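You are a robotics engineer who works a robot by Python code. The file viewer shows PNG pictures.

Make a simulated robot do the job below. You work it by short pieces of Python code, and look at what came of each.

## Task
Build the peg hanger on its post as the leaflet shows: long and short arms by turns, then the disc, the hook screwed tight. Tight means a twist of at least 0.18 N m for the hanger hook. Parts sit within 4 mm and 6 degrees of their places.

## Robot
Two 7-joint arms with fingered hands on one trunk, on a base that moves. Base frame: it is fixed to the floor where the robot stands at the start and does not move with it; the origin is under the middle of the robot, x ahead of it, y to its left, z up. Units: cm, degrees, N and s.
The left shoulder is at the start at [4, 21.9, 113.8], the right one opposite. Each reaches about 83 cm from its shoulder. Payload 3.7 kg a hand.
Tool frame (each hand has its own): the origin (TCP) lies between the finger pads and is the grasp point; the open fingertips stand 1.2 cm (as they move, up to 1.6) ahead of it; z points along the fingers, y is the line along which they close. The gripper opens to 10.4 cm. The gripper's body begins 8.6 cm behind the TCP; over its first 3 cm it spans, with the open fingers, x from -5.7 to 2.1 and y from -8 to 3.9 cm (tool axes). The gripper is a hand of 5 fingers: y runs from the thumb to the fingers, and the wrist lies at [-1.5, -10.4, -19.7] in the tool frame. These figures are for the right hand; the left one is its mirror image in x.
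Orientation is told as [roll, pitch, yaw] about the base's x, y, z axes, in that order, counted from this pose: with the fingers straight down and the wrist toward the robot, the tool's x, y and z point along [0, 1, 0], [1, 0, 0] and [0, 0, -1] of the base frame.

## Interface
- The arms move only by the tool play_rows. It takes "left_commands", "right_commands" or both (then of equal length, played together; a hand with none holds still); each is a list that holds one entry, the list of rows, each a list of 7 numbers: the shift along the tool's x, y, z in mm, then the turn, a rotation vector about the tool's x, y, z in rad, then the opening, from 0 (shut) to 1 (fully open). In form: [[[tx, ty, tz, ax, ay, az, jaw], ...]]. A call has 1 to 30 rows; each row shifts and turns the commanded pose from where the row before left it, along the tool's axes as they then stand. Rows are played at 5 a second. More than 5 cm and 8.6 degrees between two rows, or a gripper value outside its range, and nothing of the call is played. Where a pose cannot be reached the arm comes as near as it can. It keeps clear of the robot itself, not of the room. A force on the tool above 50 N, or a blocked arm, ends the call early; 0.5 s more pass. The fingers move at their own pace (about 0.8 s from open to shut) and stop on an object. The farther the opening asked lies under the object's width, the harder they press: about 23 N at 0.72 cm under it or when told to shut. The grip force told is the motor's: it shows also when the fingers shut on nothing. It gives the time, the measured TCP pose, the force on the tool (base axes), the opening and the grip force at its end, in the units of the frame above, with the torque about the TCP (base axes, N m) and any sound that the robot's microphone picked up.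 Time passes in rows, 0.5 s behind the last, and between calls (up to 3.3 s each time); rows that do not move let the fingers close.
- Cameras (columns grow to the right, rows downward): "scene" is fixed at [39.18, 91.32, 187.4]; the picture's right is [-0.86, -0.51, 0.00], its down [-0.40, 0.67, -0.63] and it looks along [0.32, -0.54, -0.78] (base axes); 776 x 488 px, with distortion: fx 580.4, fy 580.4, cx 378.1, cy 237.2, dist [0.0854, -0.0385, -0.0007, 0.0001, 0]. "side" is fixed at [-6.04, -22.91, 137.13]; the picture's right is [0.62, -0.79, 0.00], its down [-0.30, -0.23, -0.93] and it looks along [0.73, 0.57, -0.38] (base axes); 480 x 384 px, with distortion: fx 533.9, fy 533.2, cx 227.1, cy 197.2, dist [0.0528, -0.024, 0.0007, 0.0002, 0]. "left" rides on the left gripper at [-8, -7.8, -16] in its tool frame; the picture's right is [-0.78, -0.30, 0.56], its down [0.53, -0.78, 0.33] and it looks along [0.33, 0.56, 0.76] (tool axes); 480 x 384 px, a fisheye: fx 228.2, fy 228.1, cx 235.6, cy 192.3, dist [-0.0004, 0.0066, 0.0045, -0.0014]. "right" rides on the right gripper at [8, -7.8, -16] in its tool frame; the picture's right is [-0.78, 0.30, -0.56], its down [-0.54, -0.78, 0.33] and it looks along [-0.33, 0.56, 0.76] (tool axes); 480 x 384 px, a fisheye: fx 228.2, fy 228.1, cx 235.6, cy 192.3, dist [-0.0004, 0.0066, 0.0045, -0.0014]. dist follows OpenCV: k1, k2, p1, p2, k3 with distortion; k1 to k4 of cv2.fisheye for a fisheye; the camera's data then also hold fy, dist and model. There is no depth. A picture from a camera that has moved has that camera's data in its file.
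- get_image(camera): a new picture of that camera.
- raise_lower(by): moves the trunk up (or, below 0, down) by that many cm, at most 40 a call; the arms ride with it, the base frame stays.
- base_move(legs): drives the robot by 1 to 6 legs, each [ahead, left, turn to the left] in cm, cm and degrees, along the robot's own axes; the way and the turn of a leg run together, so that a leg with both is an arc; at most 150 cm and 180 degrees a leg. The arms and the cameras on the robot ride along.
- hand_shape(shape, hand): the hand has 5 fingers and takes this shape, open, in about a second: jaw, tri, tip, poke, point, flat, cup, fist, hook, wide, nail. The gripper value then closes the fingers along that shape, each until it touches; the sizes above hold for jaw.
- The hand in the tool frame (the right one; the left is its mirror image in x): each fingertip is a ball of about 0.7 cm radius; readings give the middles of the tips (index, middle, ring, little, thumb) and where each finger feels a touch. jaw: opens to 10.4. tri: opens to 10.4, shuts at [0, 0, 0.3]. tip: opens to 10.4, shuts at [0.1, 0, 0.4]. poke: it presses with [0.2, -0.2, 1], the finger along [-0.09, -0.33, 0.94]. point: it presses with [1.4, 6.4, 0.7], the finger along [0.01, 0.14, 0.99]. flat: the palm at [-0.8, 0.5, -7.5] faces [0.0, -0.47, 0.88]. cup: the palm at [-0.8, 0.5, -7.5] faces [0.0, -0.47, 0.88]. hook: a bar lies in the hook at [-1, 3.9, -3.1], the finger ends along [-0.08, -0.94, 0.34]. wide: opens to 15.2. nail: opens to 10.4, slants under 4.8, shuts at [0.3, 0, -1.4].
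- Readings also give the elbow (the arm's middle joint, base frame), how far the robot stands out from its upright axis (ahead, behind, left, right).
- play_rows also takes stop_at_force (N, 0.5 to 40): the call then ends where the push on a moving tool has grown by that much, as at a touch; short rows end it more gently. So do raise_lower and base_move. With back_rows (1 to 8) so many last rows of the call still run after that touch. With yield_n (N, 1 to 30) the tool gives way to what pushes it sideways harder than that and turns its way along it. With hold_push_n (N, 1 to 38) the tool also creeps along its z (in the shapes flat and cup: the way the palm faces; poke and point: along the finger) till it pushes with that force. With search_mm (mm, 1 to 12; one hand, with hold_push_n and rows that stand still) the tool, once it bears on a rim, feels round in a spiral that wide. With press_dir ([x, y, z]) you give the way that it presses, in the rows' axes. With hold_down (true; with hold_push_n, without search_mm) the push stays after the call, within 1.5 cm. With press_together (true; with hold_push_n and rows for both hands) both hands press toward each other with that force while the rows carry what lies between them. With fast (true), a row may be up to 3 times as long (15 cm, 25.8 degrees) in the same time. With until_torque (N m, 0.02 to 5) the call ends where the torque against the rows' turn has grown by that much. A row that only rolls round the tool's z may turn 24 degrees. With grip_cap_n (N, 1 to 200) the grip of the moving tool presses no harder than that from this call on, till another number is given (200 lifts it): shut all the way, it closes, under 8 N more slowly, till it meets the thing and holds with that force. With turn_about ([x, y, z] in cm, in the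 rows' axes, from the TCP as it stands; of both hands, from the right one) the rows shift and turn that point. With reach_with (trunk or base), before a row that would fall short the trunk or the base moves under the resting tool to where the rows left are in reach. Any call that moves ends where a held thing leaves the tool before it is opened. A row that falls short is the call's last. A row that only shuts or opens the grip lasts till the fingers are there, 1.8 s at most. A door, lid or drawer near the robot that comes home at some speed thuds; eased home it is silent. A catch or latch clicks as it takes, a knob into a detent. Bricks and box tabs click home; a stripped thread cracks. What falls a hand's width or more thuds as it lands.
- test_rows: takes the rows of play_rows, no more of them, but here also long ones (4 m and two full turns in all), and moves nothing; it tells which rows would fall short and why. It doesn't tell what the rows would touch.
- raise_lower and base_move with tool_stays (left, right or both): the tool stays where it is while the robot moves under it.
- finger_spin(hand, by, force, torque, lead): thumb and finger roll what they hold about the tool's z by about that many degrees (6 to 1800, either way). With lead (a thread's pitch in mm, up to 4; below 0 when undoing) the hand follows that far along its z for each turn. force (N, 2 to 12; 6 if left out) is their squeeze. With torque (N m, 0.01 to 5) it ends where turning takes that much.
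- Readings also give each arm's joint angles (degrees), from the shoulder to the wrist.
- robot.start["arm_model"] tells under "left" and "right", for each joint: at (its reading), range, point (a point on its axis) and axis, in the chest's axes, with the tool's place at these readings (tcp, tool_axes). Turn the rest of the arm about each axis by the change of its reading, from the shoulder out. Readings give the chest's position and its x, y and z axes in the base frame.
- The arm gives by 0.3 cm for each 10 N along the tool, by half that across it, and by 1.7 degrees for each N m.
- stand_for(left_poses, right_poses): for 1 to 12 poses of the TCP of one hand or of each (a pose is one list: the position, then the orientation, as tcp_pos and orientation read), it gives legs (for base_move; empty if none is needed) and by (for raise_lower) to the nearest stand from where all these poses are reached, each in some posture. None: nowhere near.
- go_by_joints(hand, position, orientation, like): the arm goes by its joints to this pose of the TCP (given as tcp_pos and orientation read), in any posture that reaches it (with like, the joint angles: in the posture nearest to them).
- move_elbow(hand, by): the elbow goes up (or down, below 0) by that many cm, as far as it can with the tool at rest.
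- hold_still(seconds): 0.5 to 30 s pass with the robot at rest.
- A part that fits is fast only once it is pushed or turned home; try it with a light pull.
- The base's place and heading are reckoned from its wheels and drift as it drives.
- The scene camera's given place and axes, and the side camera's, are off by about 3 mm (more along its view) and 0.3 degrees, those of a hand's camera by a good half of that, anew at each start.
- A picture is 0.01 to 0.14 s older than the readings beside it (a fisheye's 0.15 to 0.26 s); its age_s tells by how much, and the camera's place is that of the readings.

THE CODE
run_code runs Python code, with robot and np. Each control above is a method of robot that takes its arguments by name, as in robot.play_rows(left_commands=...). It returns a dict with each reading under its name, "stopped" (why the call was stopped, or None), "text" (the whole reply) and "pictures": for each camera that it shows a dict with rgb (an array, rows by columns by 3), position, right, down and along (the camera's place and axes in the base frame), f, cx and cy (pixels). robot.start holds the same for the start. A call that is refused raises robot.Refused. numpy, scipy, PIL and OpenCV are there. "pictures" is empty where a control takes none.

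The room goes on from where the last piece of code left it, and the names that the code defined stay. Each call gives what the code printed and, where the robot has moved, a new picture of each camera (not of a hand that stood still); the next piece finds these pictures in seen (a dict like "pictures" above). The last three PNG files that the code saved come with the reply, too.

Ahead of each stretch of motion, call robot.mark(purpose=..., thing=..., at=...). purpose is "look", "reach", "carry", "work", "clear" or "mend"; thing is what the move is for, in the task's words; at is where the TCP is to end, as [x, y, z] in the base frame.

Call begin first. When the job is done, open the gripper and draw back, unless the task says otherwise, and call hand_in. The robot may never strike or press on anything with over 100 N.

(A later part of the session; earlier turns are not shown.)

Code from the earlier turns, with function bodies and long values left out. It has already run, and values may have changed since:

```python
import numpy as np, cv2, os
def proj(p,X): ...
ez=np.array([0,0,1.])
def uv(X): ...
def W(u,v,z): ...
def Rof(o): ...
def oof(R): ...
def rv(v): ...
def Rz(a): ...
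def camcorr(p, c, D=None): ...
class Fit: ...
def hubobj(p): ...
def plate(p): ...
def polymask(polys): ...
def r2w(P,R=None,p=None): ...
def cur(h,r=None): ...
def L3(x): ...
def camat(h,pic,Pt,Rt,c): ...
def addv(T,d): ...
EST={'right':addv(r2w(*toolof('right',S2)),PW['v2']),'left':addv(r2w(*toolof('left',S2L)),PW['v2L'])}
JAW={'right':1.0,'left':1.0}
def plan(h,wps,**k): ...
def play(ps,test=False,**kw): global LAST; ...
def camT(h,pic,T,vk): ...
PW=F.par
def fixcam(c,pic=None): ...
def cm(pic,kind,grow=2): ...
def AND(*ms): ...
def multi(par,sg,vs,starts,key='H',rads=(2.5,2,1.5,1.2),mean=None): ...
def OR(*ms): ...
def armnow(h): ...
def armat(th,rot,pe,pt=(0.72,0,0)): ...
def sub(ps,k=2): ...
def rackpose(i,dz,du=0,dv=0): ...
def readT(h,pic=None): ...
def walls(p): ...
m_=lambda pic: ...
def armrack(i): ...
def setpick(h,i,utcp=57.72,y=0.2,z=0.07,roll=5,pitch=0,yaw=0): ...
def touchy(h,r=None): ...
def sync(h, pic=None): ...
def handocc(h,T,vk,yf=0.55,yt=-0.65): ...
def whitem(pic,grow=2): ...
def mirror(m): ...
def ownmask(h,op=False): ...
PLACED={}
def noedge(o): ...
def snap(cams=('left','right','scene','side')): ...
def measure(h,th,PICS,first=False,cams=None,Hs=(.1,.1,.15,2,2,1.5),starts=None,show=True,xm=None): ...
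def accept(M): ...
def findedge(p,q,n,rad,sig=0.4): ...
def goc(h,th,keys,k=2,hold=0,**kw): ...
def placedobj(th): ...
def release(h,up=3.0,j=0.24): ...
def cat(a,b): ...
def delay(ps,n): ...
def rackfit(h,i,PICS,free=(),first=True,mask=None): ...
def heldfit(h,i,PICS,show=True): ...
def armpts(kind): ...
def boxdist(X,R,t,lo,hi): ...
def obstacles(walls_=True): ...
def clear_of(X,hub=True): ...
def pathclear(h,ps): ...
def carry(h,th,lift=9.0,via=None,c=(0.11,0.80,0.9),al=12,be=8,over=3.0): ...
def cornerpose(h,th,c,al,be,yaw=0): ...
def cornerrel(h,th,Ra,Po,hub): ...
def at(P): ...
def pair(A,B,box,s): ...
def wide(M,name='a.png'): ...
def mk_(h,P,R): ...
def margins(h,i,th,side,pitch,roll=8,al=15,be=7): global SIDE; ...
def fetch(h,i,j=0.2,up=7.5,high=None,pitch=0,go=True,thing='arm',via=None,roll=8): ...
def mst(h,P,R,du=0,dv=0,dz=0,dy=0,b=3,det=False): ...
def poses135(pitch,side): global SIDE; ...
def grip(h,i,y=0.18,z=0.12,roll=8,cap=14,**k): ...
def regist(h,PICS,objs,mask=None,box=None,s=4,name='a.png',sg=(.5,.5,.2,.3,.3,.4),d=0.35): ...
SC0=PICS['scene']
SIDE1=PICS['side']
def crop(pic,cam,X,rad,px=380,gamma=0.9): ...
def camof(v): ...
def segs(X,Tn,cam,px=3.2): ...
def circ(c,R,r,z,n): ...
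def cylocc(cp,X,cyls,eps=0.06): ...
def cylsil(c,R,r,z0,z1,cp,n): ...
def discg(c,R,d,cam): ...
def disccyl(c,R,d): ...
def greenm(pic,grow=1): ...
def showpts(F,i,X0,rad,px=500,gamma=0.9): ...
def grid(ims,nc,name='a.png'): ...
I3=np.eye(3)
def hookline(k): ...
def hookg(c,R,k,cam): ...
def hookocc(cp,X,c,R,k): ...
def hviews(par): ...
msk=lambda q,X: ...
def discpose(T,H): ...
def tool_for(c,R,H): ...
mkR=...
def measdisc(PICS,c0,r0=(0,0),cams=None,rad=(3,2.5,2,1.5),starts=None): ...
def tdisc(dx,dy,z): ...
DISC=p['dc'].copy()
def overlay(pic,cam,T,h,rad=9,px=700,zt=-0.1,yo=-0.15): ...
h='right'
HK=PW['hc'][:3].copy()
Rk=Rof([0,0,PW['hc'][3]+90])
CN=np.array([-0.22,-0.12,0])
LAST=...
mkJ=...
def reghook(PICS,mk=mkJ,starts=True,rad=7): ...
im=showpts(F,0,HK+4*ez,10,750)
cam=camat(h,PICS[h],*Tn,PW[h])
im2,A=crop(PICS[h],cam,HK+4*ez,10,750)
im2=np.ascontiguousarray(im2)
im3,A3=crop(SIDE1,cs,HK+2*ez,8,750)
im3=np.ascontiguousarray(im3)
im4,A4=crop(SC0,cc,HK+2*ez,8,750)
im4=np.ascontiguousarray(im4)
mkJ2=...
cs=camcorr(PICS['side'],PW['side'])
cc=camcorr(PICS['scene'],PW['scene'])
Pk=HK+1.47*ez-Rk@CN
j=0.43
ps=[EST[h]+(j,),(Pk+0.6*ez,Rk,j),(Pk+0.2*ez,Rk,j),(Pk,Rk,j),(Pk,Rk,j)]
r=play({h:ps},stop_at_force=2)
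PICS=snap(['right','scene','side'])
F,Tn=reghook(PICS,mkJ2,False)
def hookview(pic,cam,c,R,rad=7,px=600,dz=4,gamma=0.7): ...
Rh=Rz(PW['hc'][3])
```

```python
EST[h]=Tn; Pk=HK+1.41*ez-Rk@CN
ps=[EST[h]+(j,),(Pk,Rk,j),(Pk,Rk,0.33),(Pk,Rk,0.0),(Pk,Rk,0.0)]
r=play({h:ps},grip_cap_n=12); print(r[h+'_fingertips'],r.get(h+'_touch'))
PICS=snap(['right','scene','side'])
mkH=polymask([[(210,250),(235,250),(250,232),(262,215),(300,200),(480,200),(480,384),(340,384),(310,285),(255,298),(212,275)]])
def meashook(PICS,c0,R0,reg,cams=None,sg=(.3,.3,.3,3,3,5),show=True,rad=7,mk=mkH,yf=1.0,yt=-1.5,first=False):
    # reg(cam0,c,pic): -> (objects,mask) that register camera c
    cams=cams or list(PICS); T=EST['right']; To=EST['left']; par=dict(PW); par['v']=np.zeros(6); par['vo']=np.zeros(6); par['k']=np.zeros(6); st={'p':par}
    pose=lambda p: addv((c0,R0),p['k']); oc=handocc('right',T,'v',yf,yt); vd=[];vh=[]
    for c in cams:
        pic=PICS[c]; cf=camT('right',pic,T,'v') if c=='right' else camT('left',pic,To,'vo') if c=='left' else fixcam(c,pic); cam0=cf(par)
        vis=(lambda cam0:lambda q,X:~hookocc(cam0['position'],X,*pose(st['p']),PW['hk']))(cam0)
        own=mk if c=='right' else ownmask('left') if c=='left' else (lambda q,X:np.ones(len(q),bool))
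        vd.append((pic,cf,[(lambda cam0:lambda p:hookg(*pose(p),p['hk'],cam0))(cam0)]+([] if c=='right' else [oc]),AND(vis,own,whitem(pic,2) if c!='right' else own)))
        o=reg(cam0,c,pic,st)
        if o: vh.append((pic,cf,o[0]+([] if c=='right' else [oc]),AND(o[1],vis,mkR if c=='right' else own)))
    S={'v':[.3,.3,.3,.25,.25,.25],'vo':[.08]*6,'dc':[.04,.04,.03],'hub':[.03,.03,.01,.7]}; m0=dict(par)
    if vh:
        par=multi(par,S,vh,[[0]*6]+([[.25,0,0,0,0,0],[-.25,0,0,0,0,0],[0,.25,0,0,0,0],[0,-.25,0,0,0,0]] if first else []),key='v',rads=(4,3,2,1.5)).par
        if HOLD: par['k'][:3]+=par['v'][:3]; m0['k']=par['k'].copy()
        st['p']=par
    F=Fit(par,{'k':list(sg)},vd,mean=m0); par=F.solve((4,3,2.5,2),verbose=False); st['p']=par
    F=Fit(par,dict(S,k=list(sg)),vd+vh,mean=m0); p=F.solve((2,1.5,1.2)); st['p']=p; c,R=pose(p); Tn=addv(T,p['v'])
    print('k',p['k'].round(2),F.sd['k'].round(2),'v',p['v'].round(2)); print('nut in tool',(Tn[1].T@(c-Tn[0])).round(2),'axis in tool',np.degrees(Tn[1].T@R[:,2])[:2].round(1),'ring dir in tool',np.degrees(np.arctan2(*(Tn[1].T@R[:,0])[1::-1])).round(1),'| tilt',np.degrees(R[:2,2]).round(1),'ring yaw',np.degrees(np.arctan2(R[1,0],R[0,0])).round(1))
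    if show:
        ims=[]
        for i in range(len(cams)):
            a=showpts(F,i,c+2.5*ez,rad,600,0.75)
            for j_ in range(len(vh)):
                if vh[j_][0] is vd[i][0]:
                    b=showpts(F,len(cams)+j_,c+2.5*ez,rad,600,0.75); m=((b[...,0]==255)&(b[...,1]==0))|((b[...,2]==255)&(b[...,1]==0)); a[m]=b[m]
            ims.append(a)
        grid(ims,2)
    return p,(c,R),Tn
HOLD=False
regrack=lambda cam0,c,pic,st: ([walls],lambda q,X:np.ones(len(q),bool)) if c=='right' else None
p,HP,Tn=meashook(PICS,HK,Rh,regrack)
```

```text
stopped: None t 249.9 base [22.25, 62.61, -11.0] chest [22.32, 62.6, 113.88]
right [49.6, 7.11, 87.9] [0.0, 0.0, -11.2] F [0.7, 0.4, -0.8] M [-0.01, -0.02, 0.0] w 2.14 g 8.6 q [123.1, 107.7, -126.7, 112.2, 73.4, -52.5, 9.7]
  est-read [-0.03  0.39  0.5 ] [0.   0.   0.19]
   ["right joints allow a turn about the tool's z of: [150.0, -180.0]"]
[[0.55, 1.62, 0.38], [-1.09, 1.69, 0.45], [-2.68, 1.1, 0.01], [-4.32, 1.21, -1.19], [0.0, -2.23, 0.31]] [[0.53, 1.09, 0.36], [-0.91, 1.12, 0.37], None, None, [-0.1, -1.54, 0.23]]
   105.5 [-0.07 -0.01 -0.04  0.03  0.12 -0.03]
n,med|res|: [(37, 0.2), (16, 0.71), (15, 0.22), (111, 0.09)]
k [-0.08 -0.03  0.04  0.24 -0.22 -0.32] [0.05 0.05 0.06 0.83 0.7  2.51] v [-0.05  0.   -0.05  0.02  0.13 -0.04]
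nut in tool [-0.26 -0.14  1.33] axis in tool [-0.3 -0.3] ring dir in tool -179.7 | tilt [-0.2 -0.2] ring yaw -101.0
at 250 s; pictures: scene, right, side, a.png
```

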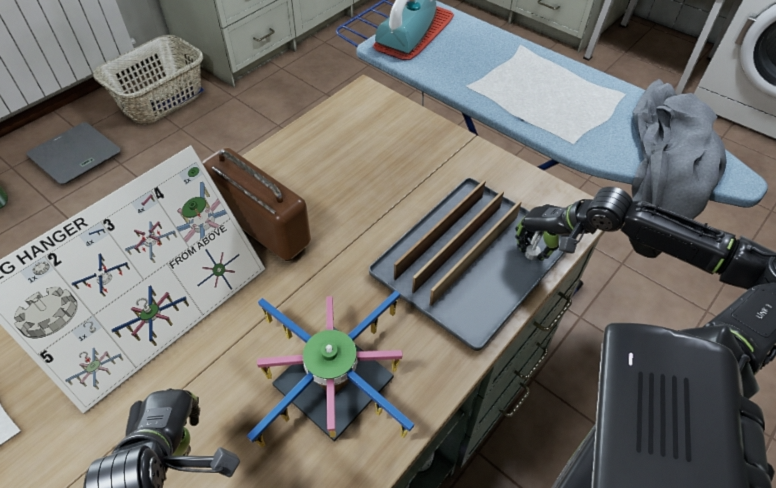

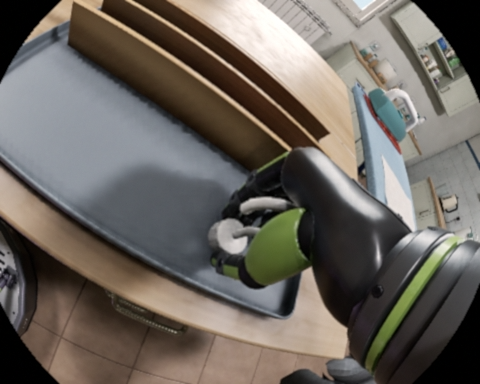

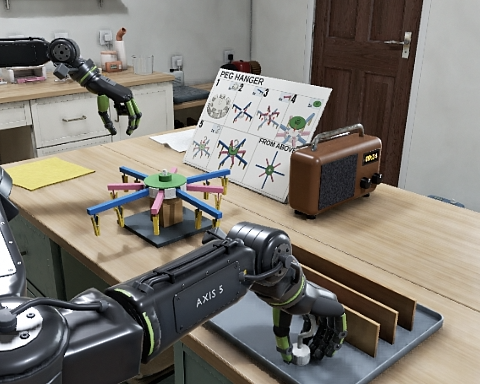

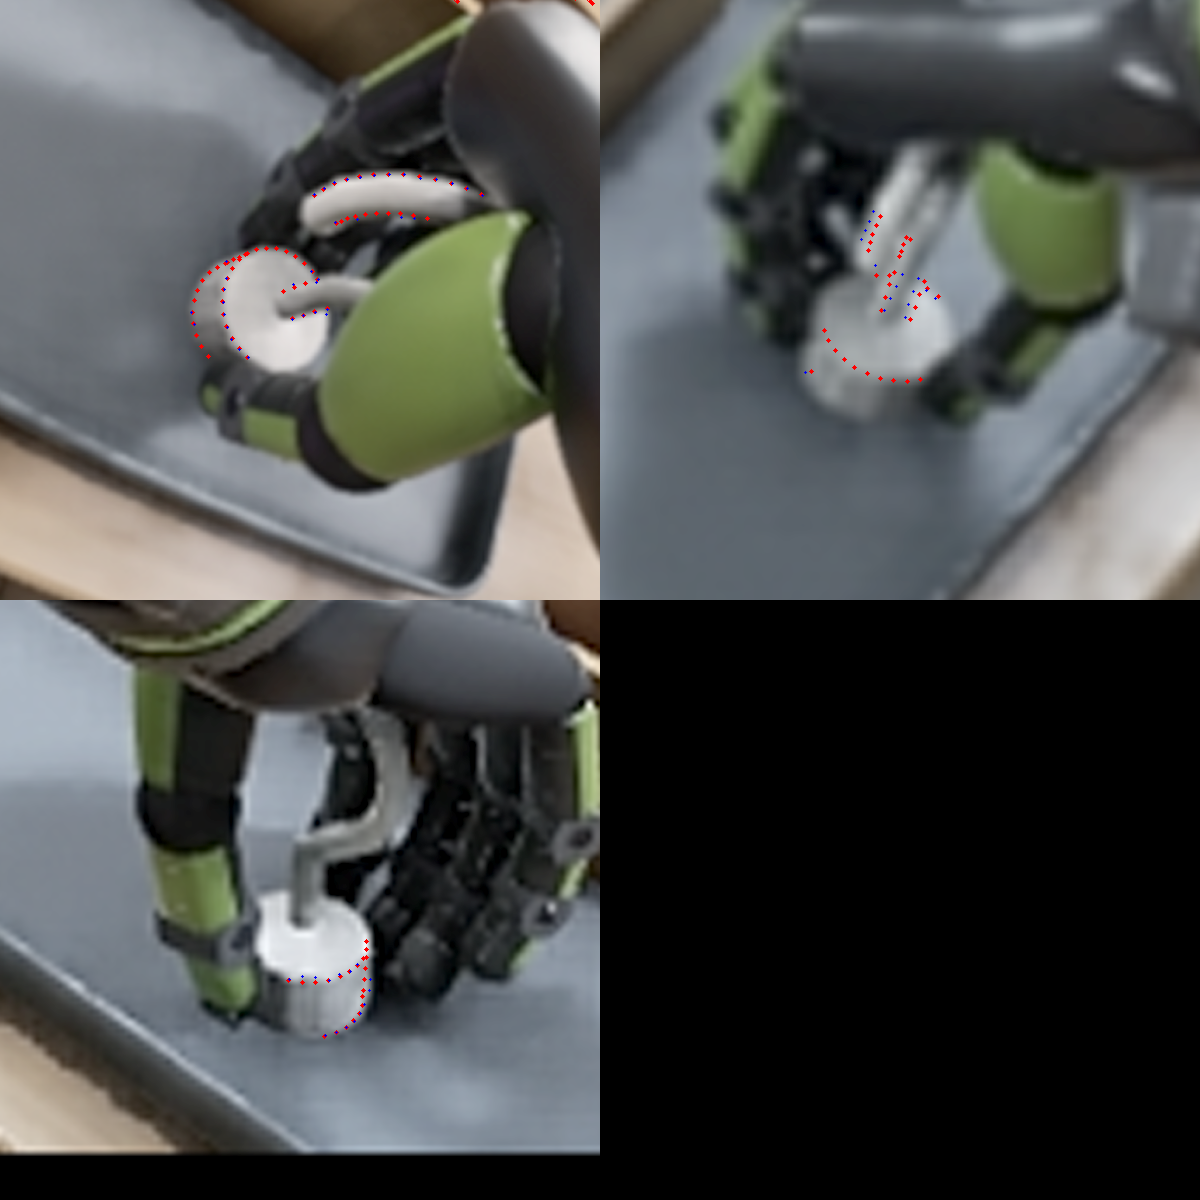

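```python
EST[h]=Tn; HKT=(Tn[1].T@(HP[0]-Tn[0]),Tn[1].T@HP[1]); sync(h)
hub=PW['hub'][:3].copy(); PW['dc']=DISC.copy()
def tool_hook(c,yaw):
    R=Rof([0,0,yaw]); a=R@HKT[1][:,2]; R=rv(np.degrees(np.cross(a,ez)))@R; return c-R@HKT[0],R
print([(y,mk_(h,*tool_hook(hub+2.7*ez,y))) for y in range(-130,160,10)])
print([(y,mk_(h,hub+11*ez,Rof([0,0,y]))) for y in range(-130,160,10)])
camL=EST['left'][0]+EST['left'][1]@np.array([-8,-7.8,-16]); print('left cam',uv(camL),'r',np.linalg.norm((camL-hub)[:2]))
P,R=EST[h]; Y0=120; Pe,Re=tool_hook(hub+3.4*ez,Y0)
ps=plan(h,[(P+12*ez,R,0,4.0),(Pe+2.4*ez,Re,0,2.0),(Pe,Re,0)],v=3.8,w=8.2,ramp=3)
for x in ps[::2]: print(np.round(np.r_[uv(x[0])],1), np.round(oof(x[1]),1),mk_(h,x[0],x[1]))
r=play({h:ps},test=True)
st_=[tool_hook(hub+2.6*ez,y)+(0,) for y in np.arange(Y0,-111,-20)]
r=play({h:ps[::2]+[ps[-1]]+st_},test=True); print(r['text'][:600])
```

```text
[(-130, 0), (-120, 2), (-110, 5), (-100, 8), (-90, 11), (-80, 14), (-70, 17), (-60, 20), (-50, 24), (-40, 27), (-30, 31), (-20, 35), (-10, 39), (0, 42), (10, 45), (20, 48), (30, 50), (40, 50), (50, 51), (60, 50), (70, 49), (80, 47), (90, 43), (100, 37), (110, 32), (120, 26), (130, 20), (140, 14), (150, 8)]
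[(-130, -10), (-120, -3), (-110, 1), (-100, 5), (-90, 9), (-80, 12), (-70, 16), (-60, 19), (-50, 23), (-40, 27), (-30, 31), (-20, 35), (-10, 39), (0, 42), (10, 45), (20, 47), (30, 49), (40, 50), (50, 50), (60, 49), (70, 47), (80, 42), (90, 37), (100, 32), (110, 26), (120, 19), (130, 12), (140, 4), (150, -99)]
left cam [ 50.91057422  90.97214429 117.18526279] r 26.013370738642834
[47.4 17.  88.4] [ -0.    0.  -10.8] 42
[47.4 17.  90.8] [ -0.    0.  -10.8] 39
[47.4 17.  97.4] [ -0.    0.  -10.6] 36
[ 48.6  21.9 100.7] [-0.   0.   2.4] 38
[ 50.   27.8 101.2] [-0.1  0.  18. ] 44
[ 51.4  33.7 101.6] [-0.2  0.  33.7] 50
[ 52.8  39.6 102.1] [-0.2  0.1 49.3] 48
[ 54.2  45.6 102.5] [-0.2  0.1 64.9] 45
[ 55.6  51.5 103. ] [-0.3  0.2 80.6] 41
[ 57.   57.4 103.4] [-0.3  0.2 96.2] 36
[ 58.4  63.3 103.9] [ -0.3   0.3 111.9] 28
[ 59.2  66.3 102.3] [ -0.3   0.3 120. ] 25
23 rows; every row is in reach
24 rows; every row is in reach
every row is in reach
right fingertips at the last pose, as now bent (base frame): [[71.4, 51.3, 100.1], [69.7, 51.6, 100.1], [68.2, 52.4, 100.5], [66.6, 52.6, 101.7], [71.5, 55.2, 100.2]]
at 250 s; pictures: scene, side
```

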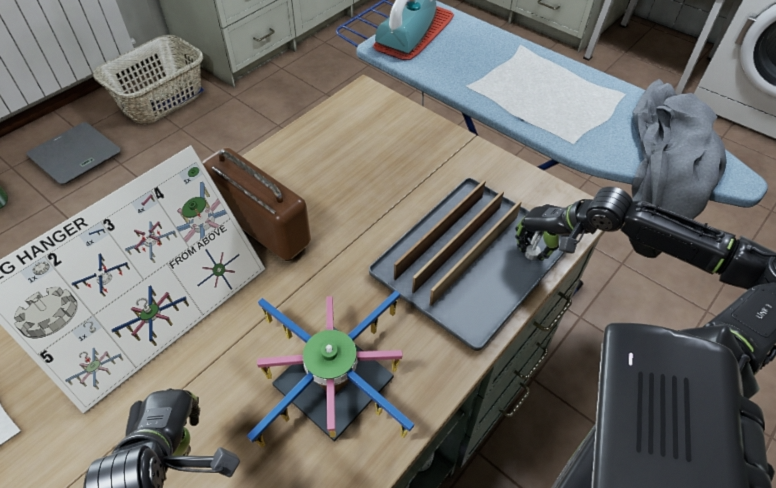

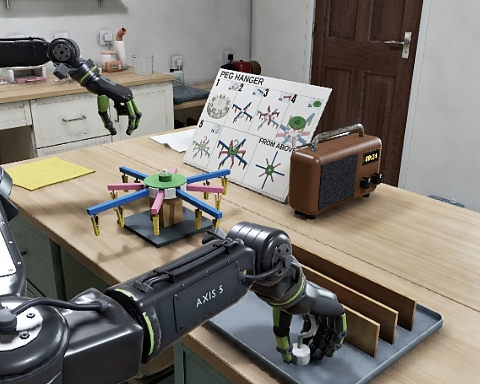

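```python
Y0=130; Pe,Re=tool_hook(hub+3.4*ez,Y0)
ps=plan(h,[(P+12*ez,R,0,4.0),(Pe+2.4*ez,Re,0,2.0),(Pe,Re,0)],v=3.8,w=8.2,ramp=3)
r=play({h:ps},test=True)
if 'every row' in r['text']:
    robot.mark(purpose='carry',thing='hook onto the stud',at=at(Pe-0.8*ez))
    r=play({h:ps+[ps[-1]]},grip_cap_n=14); print(r[h+'_fingertips'],r.get(h+'_touch'),r['right_elbow'])
    PICS=snap()
    def regdisc(cam0,c,pic,st):
        vis=lambda q,X:~cylocc(cam0['position'],X,disccyl(PW['dc'],I3,PW['dd']))
        nb=(lambda a,b:(lambda q,X:~a(q,X)&~b(q,X)))(cm(pic,0,2),cm(pic,1,2)); g=greenm(pic,2)
        ok=lambda q,X: vis(q,X)&np.where(X[:,2]>96.9,g(q,X)&(np.linalg.norm(X[:,:2]-PW['dc'][:2],axis=1)>1.0),nb(q,X))
        return [lambda p:discg(p['dc'],I3,p['dd'],cam0)]+([plate] if c in('right','left') else [])+[noedge(hubobj)]+[noedge(placedobj(t)) for t in PLACED],ok
    HOLD=True; T=EST[h]
    p,HP,Tn=meashook(PICS,T[0]+T[1]@HKT[0],T[1]@HKT[1],regdisc,sg=(.15,.15,.15,2,2,3),first=True); print('nut-hub',(HP[0]-hub).round(2),'disc-hub',(p['dc']-hub).round(2))
```

```text
24 rows; every row is in reach
stopped: None t 256.0 base [22.25, 62.61, -11.0] chest [22.49, 62.81, 113.73]
right [70.56, 53.18, 101.09] [-0.5, 0.8, 129.4] F [0.4, -0.4, 0.1] M [0.04, 0.01, 0.0] w 2.23 g 9.9 q [101.7, 7.7, -98.5, 51.7, 139.4, -95.2, -95.3]
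  est-read [-0.08  0.51  0.64] [0.24 0.49 0.26]
   ["right joints allow a turn about the tool's z of: [160.0, -30.0]"]
[[0.52, 1.43, 0.37], [-1.08, 1.57, 0.38], [-2.68, 1.1, 0.01], [-4.32, 1.21, -1.19], [0.0, -2.23, 0.31]] [[0.4, 1.12, 0.39], [-0.93, 1.15, 0.38], None, None, [-0.15, -1.73, 0.34]] [51.92, 32.0, 120.3]
   169.7 [ 0.34 -0.23 -0.52 -0.1  -0.1  -0.02]
   166.2 [ 0.34 -0.23 -0.52 -0.1  -0.1  -0.02]
   170.3 [ 0.33 -0.24 -0.52 -0.1  -0.11 -0.  ]
   169.7 [ 0.34 -0.23 -0.52 -0.1  -0.1  -0.02]
   169.8 [ 0.34 -0.23 -0.52 -0.09 -0.11 -0.01]
n,med|res|: [(0, 0), (27, 0.4), (0, 0), (40, 0.27), (90, 0.18), (60, 0.36), (32, 0.23), (47, 0.22)]
k [ 0.38 -0.17 -0.38 -0.86 -0.24  0.1 ] [0.08 0.08 0.06 0.91 0.82 1.88] v [ 0.31 -0.21 -0.49 -0.16 -0.17 -0.01]
nut in tool [-0.33 -0.15  1.22] axis in tool [-0.7  0.3] ring dir in tool -179.8 | tilt [-0.2  0.9] ring yaw 39.8
nut-hub [ 0.38 -0.17  3.02] disc-hub [0.   0.01 0.16]
at 256 s; pictures: scene, right, side, a.png
```

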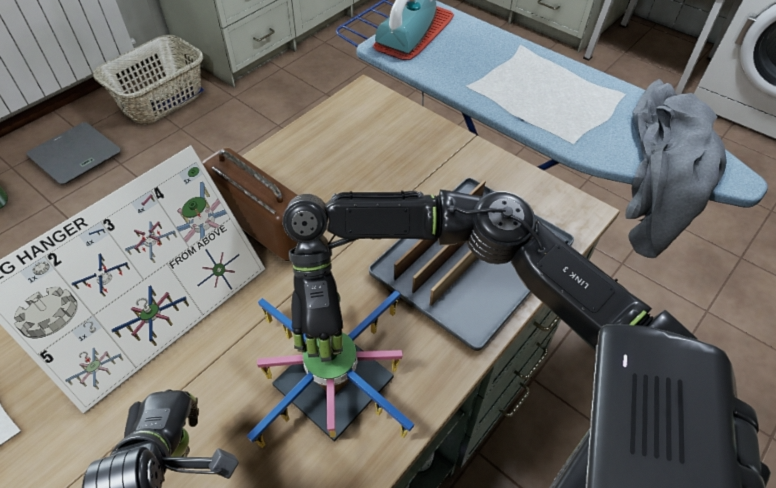

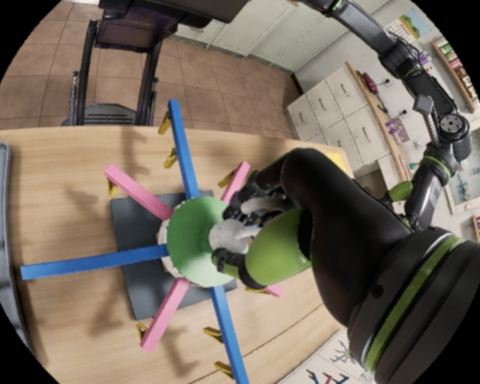

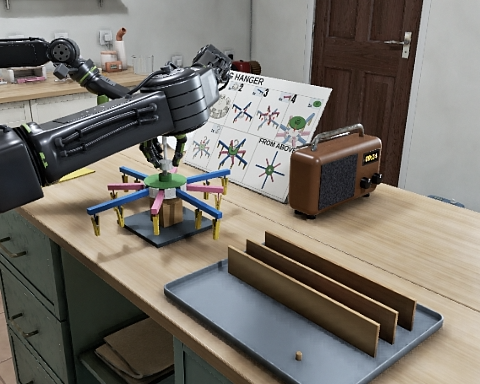

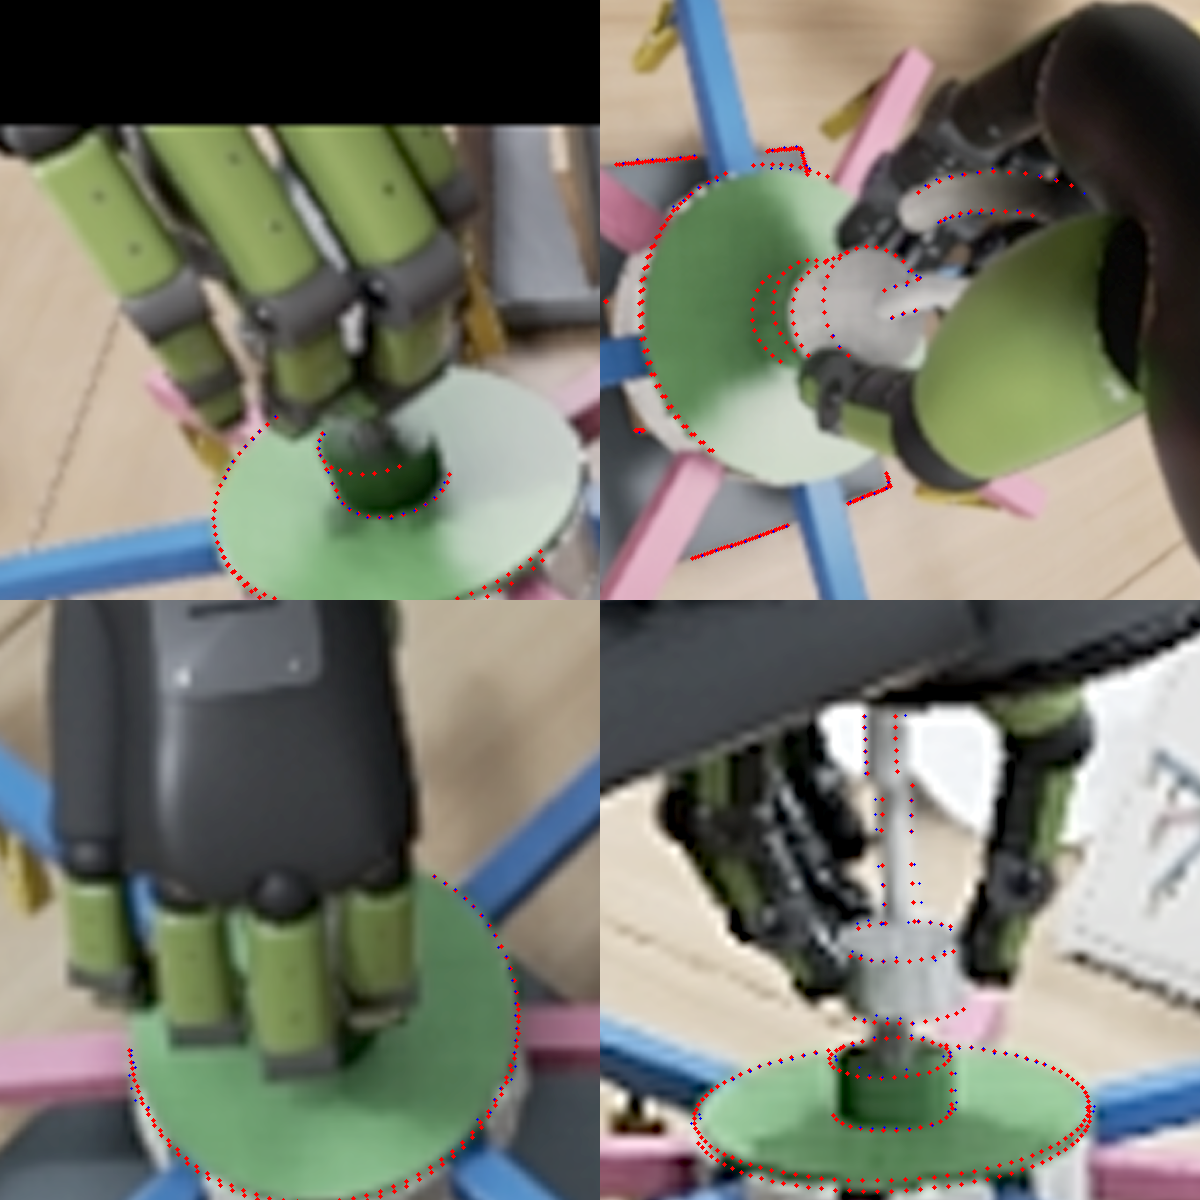

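```python
import inspect
print(EST['right'][0], Tn[0], oof(Tn[1]))
print(LAST['text'] if isinstance(LAST,dict) and 'text' in LAST else LAST.keys())
print(HKT)
```

```text
[ 70.36898332  54.24840865 101.72812069] [ 70.68240377  54.04169342 101.23390486] [ -0.30622584   0.53753897 129.98845371]
clock: 256.0
left_tcp_pos: [80.17, 77.2, 101.96]
left_orientation: [3.1, -5.5, -54.7]
left_contact_force: [0.8, -0.2, 1.2]
left_ft_torque: [-0.01, 0.0, 0.0]
left_grip_width: 2.56
left_grasp_force: 0.1
left_shape: tri
left_fingertips: [[-0.74, 1.88, 0.4], [0.9, 1.99, 0.43], [2.46, -0.72, -5.58], [3.58, -0.9, -6.1], [0.03, -2.12, 0.3]]
left_joint angles: [111.1, 61.6, -105.0, 96.9, 105.1, -50.1, -11.9]
left_elbow: [51.26, 106.78, 119.48]
right_tcp_pos: [70.56, 53.18, 101.09]
right_orientation: [-0.5, 0.8, 129.4]
right_contact_force: [0.4, -0.4, 0.1]
right_ft_torque: [0.04, 0.01, 0.0]
right_grip_width: 2.23
right_grasp_force: 9.9
right_shape: jaw
right_fingertips: [[0.52, 1.43, 0.37], [-1.08, 1.57, 0.38], [-2.68, 1.1, 0.01], [-4.32, 1.21, -1.19], [0.0, -2.23, 0.31]]
right_touch: [[0.4, 1.12, 0.39], [-0.93, 1.15, 0.38], -, -, [-0.15, -1.73, 0.34]]
right_joint angles: [101.7, 7.7, -98.5, 51.7, 139.4, -95.2, -95.3]
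right_elbow: [51.92, 32.0, 120.3]
right joints allow a turn about the tool's z of: [160.0, -30.0]
trunk travel left (down, up): [-37.5, 9.6]
robot x, y, heading: [22.25, 62.61, -11.0]
stands out: [64.2, 35.9, 56.1, 31.2]
chest position: [22.49, 62.81, 113.73]
chest axes: [[0.9808, -0.1948, -0.0027], [0.1948, 0.9808, -0.0015], [0.0029, 0.0009, 1.0]]
(array([-0.25788294, -0.13940841,  1.32895615]), array([[-0.99997593, -0.0049483 , -0.00486356],
       [-0.00492265,  0.999974  , -0.00527026],
       [ 0.00488952, -0.00524619, -0.99997428]]))
at 256 s; pictures: none, as the robot has not moved
```

```python
print(hub, PW['dc'], EST['right'][0], Tn[0], HP[0], HP[0]-hub)
PICS=snap()
ims=[]
X=hub+np.array([0,0,4.0])
for c in ('right','left','side','scene'):
    pic=PICS[c]
    cam=camat(c,pic,*(Tn if c=='right' else EST['left']),PW[c]) if c in('left','right') else camcorr(pic,PW[c])
    ims.append(crop(pic,cam,X,8,600,0.75)[0])
grid(ims,2)
```

```text
[70.66558931 54.30616978 97.00118764] [70.64341711 54.32732662 97.1603063 ] [ 70.36898332  54.24840865 101.72812069] [ 70.68240377  54.04169342 101.23390486] [ 71.04479898  54.14002137 100.01752173] [ 0.37920967 -0.16614841  3.01633408]
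at 256 s; pictures: a.png
```

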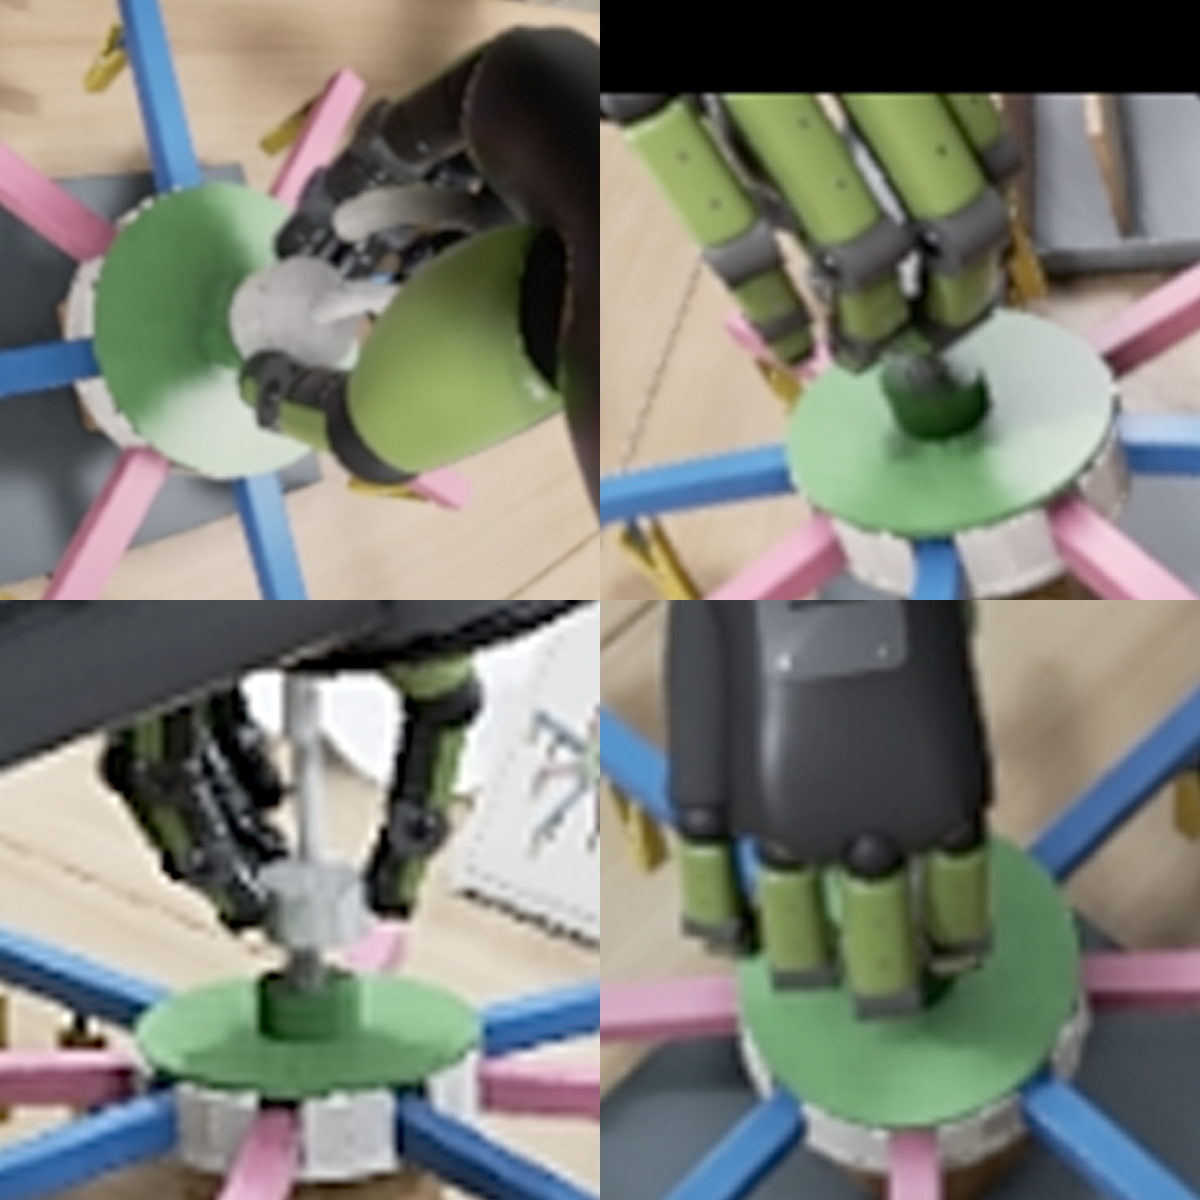

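```python
EST['right']=Tn
p,HP,Tn=meashook(PICS,HP[0],HP[1],regdisc,sg=(.15,.15,.15,2,2,3))
print(HP[0]-hub, HP[0]-PW['dc'])
```

```text
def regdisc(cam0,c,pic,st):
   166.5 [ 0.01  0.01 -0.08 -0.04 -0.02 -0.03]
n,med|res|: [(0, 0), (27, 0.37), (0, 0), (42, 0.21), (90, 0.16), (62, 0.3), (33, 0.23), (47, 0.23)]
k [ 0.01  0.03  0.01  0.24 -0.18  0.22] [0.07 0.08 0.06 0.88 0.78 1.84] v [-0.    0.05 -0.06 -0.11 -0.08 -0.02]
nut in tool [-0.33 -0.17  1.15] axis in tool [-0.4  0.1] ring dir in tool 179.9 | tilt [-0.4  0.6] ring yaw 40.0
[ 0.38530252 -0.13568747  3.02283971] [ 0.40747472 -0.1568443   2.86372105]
at 256 s; pictures: a.png
```

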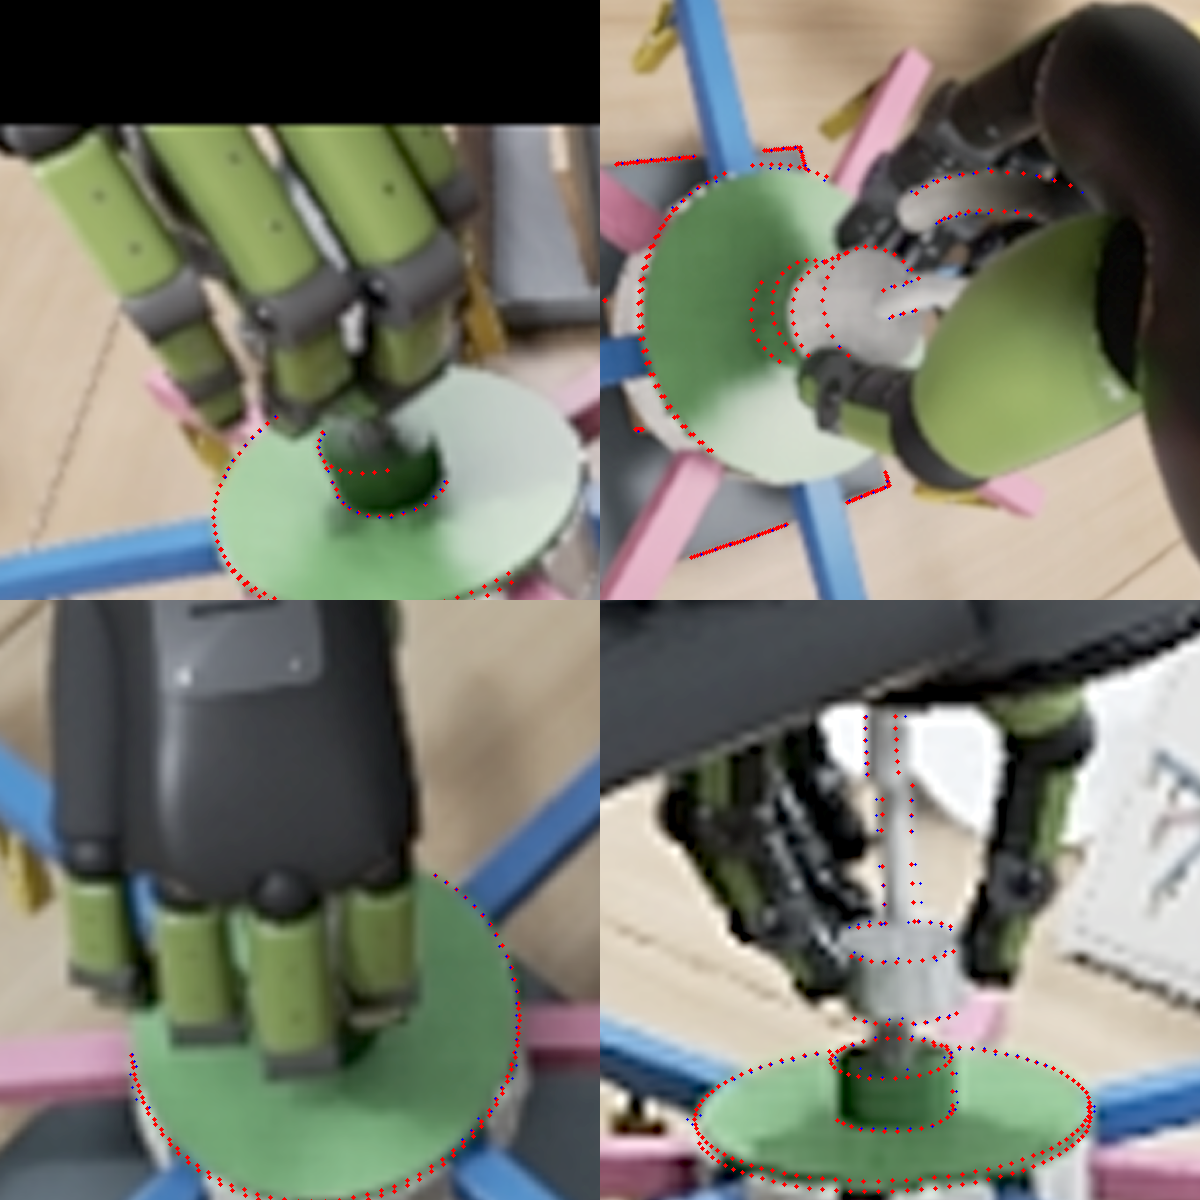

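```python
EST['right']=Tn
HKT=(Tn[1].T@(HP[0]-Tn[0]),Tn[1].T@HP[1])
print(HKT[0])
ax=np.r_[(hub[:2]+PW['dc'][:2])/2,hub[2]]
P,R=tool_hook(ax+np.array([0,0,2.95]),130)
robot.mark(purpose='carry',thing='hanger hook',at=at(P-np.array([0,0,0.6])))
ps=plan('right',[(P,R,JAW['right'])],n=2)
ps=ps+[ps[-1]]
r=play({'right':ps},stop_at_force=4)
PICS=snap()
T=EST['right']
p,HP,Tn=meashook(PICS,T[0]+T[1]@HKT[0],T[1]@HKT[1],regdisc,sg=(.12,.12,.12,1.5,1.5,3))
print(HP[0]-ax)
```

```text
[-0.33035943 -0.16669222  1.14973425]
stopped: None t 256.8 base [22.25, 62.61, -11.0] chest [22.48, 62.81, 113.73]
right [70.07, 53.24, 101.15] [-0.5, 0.2, 129.6] F [-0.6, 0.1, -0.5] M [-0.01, -0.01, 0.02] w 2.23 g 9.9 q [101.5, 8.5, -98.1, 53.4, 139.7, -94.7, -94.5]
  est-read [ 0.33  0.43 -0.05] [0.14 0.28 0.06]
   ["right joints allow a turn about the tool's z of: [170.0, -30.0]"]
   162.5 [-0.09 -0.05  0.09 -0.04  0.01 -0.02]
n,med|res|: [(0, 0), (26, 0.4), (0, 0), (37, 0.38), (93, 0.15), (63, 0.31), (31, 0.23), (48, 0.2)]
k [-0.12  0.02  0.11  0.27 -0.12  0.27] [0.07 0.07 0.06 0.8  0.78 1.92] v [-0.11 -0.01  0.08 -0.08 -0.09  0.  ]
nut in tool [-0.35 -0.13  1.12] axis in tool [-0.1 -0.2] ring dir in tool 179.7 | tilt [-0.1 -0.3] ring yaw 40.3
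[-0.12042169  0.02414347  3.05885467]
at 257 s; pictures: scene, right, side, a.png
```

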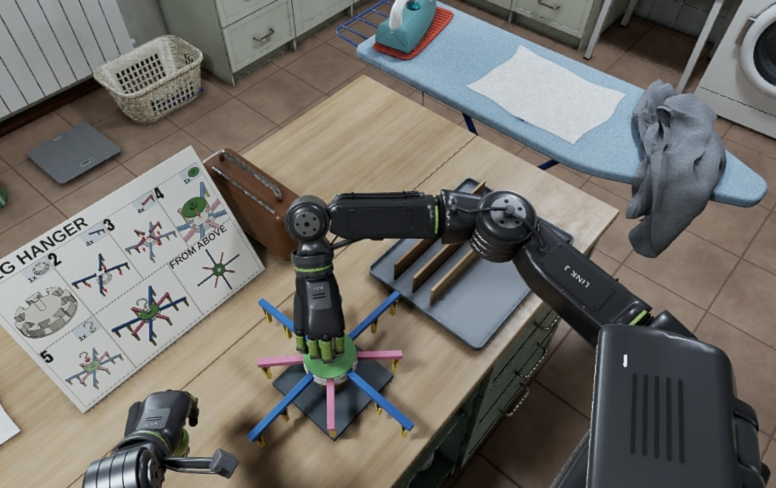

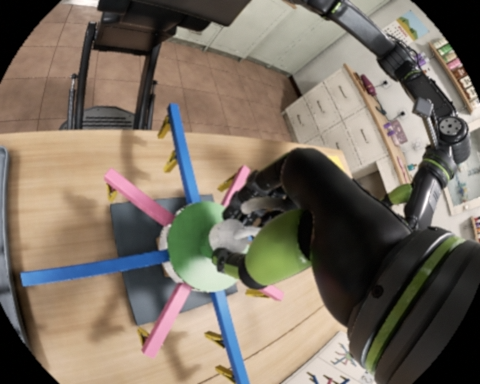

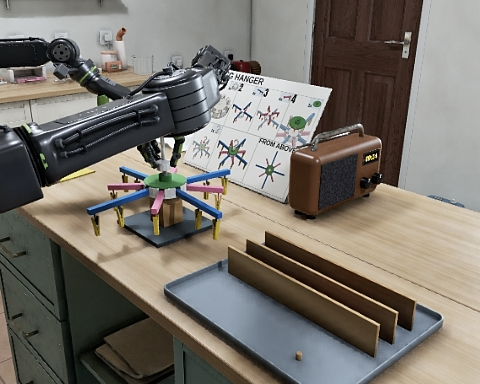

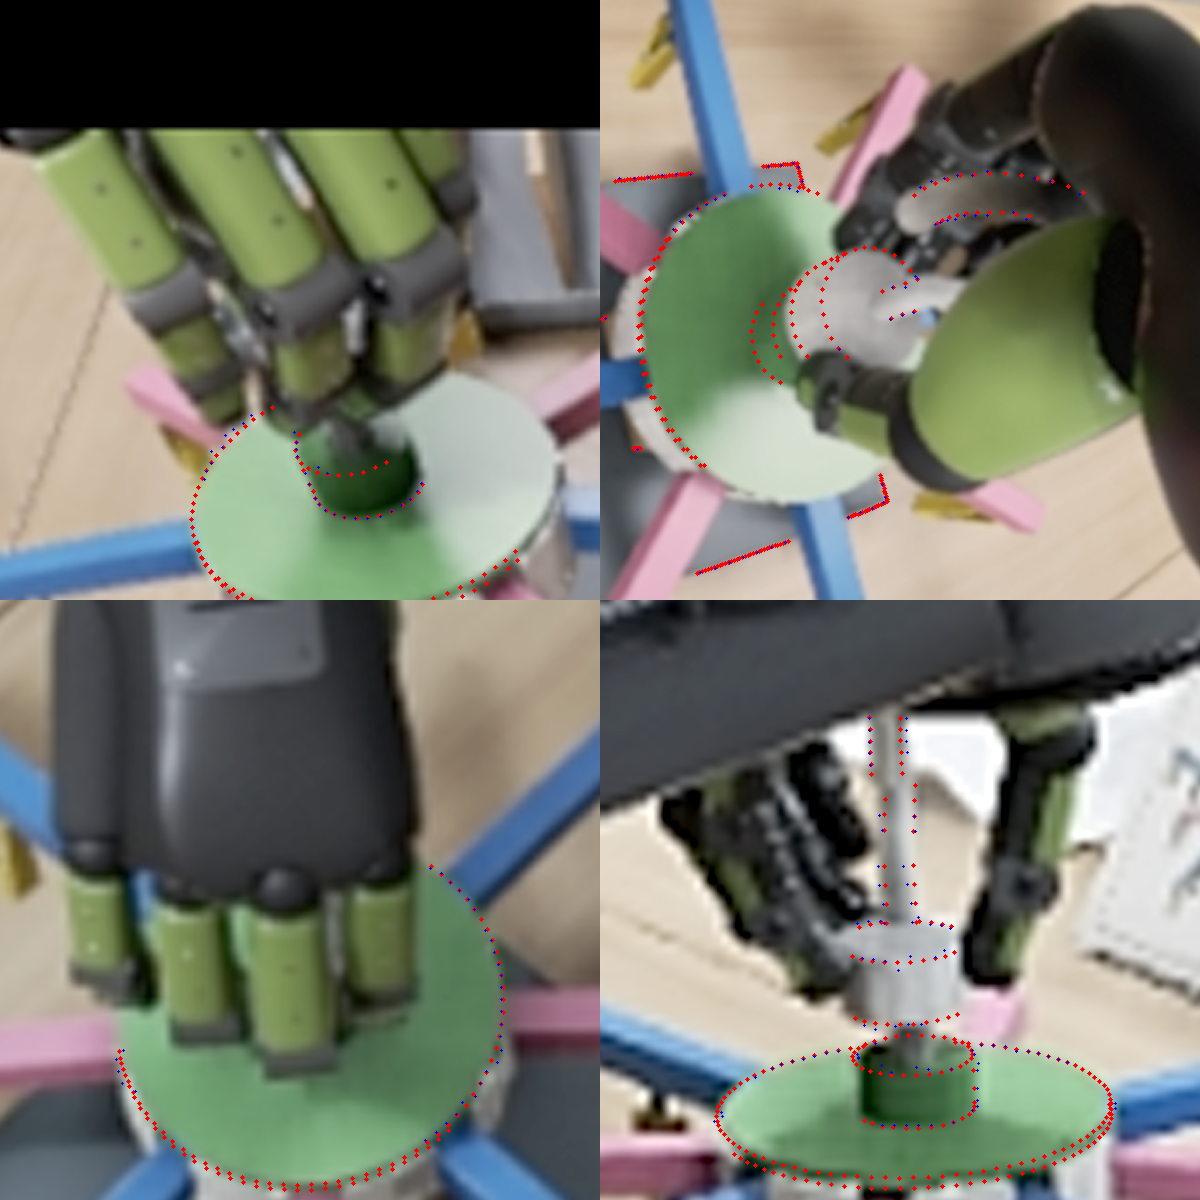

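```python
EST['right']=Tn
HKT=(Tn[1].T@(HP[0]-Tn[0]),Tn[1].T@HP[1])
P0=cur('right')[0].copy(); E0=EST['right']
P1,R1=tool_hook(ax+np.array([0,0,2.85]),130)
P,R=tool_hook(ax+np.array([0,0,1.75]),130)
j=JAW['right']
ps=[EST['right']+(j,),(P1,R1,j)]+[(P1+(P-P1)*k/8,R,j) for k in range(1,9)]
robot.mark(purpose='carry',thing='hanger hook',at=at(P))
r=play({'right':ps},stop_at_force=3)
d=r2w(cur('right')[0])-r2w(P0); print('moved',d)
EST['right']=(E0[0]+d,R)
PICS=snap()
T=EST['right']
p,HP,Tn=meashook(PICS,T[0]+T[1]@HKT[0],T[1]@HKT[1],regdisc,sg=(.12,.12,.12,1.5,1.5,3))
print(HP[0]-ax)
```

```text
stopped: stopped in row 6 (right hand): the force on the tool changed by as much as was asked; the commanded pose now lies on the row's line, as far along as the tool got t 258.5 base [22.25, 62.61, -11.0] chest [22.47, 62.82, 113.73]
right [70.26, 53.34, 100.76] [-0.5, 0.1, 129.6] F [0.5, -0.8, 1.7] M [-0.02, 0.03, 0.0] w 2.25 g 11.5 q [100.8, 8.3, -97.9, 52.6, 139.1, -94.9, -95.0]
  est-read [ 0.14  0.3  -0.89] [-0.29  0.24  0.06]
   ["right joints allow a turn about the tool's z of: [170.0, -30.0]", "stopped in row 6 (right hand): the force on the tool changed by as much as was asked; the commanded pose now lies on the row's line, as far along as the tool got"]
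moved [ 0.18940375  0.10112477 -0.39      ]
   152.8 [-0.09 -0.23 -0.13  0.11  0.01 -0.01]
n,med|res|: [(0, 0), (39, 0.33), (0, 0), (40, 0.3), (92, 0.16), (60, 0.32), (22, 0.2), (44, 0.18)]
k [-0.11 -0.27 -0.07  0.05 -0.11  0.59] [0.05 0.06 0.06 0.65 0.67 1.89] v [-0.07 -0.13 -0.09 -0.02  0.02  0.  ]
nut in tool [-0.23 -0.22  1.1 ] axis in tool [ 0.  -0.1] ring dir in tool 179.1 | tilt [-0.1 -0. ] ring yaw 40.9
[-0.04027052 -0.15192399  2.59515165]
at 259 s; pictures: scene, right, side, a.png
```

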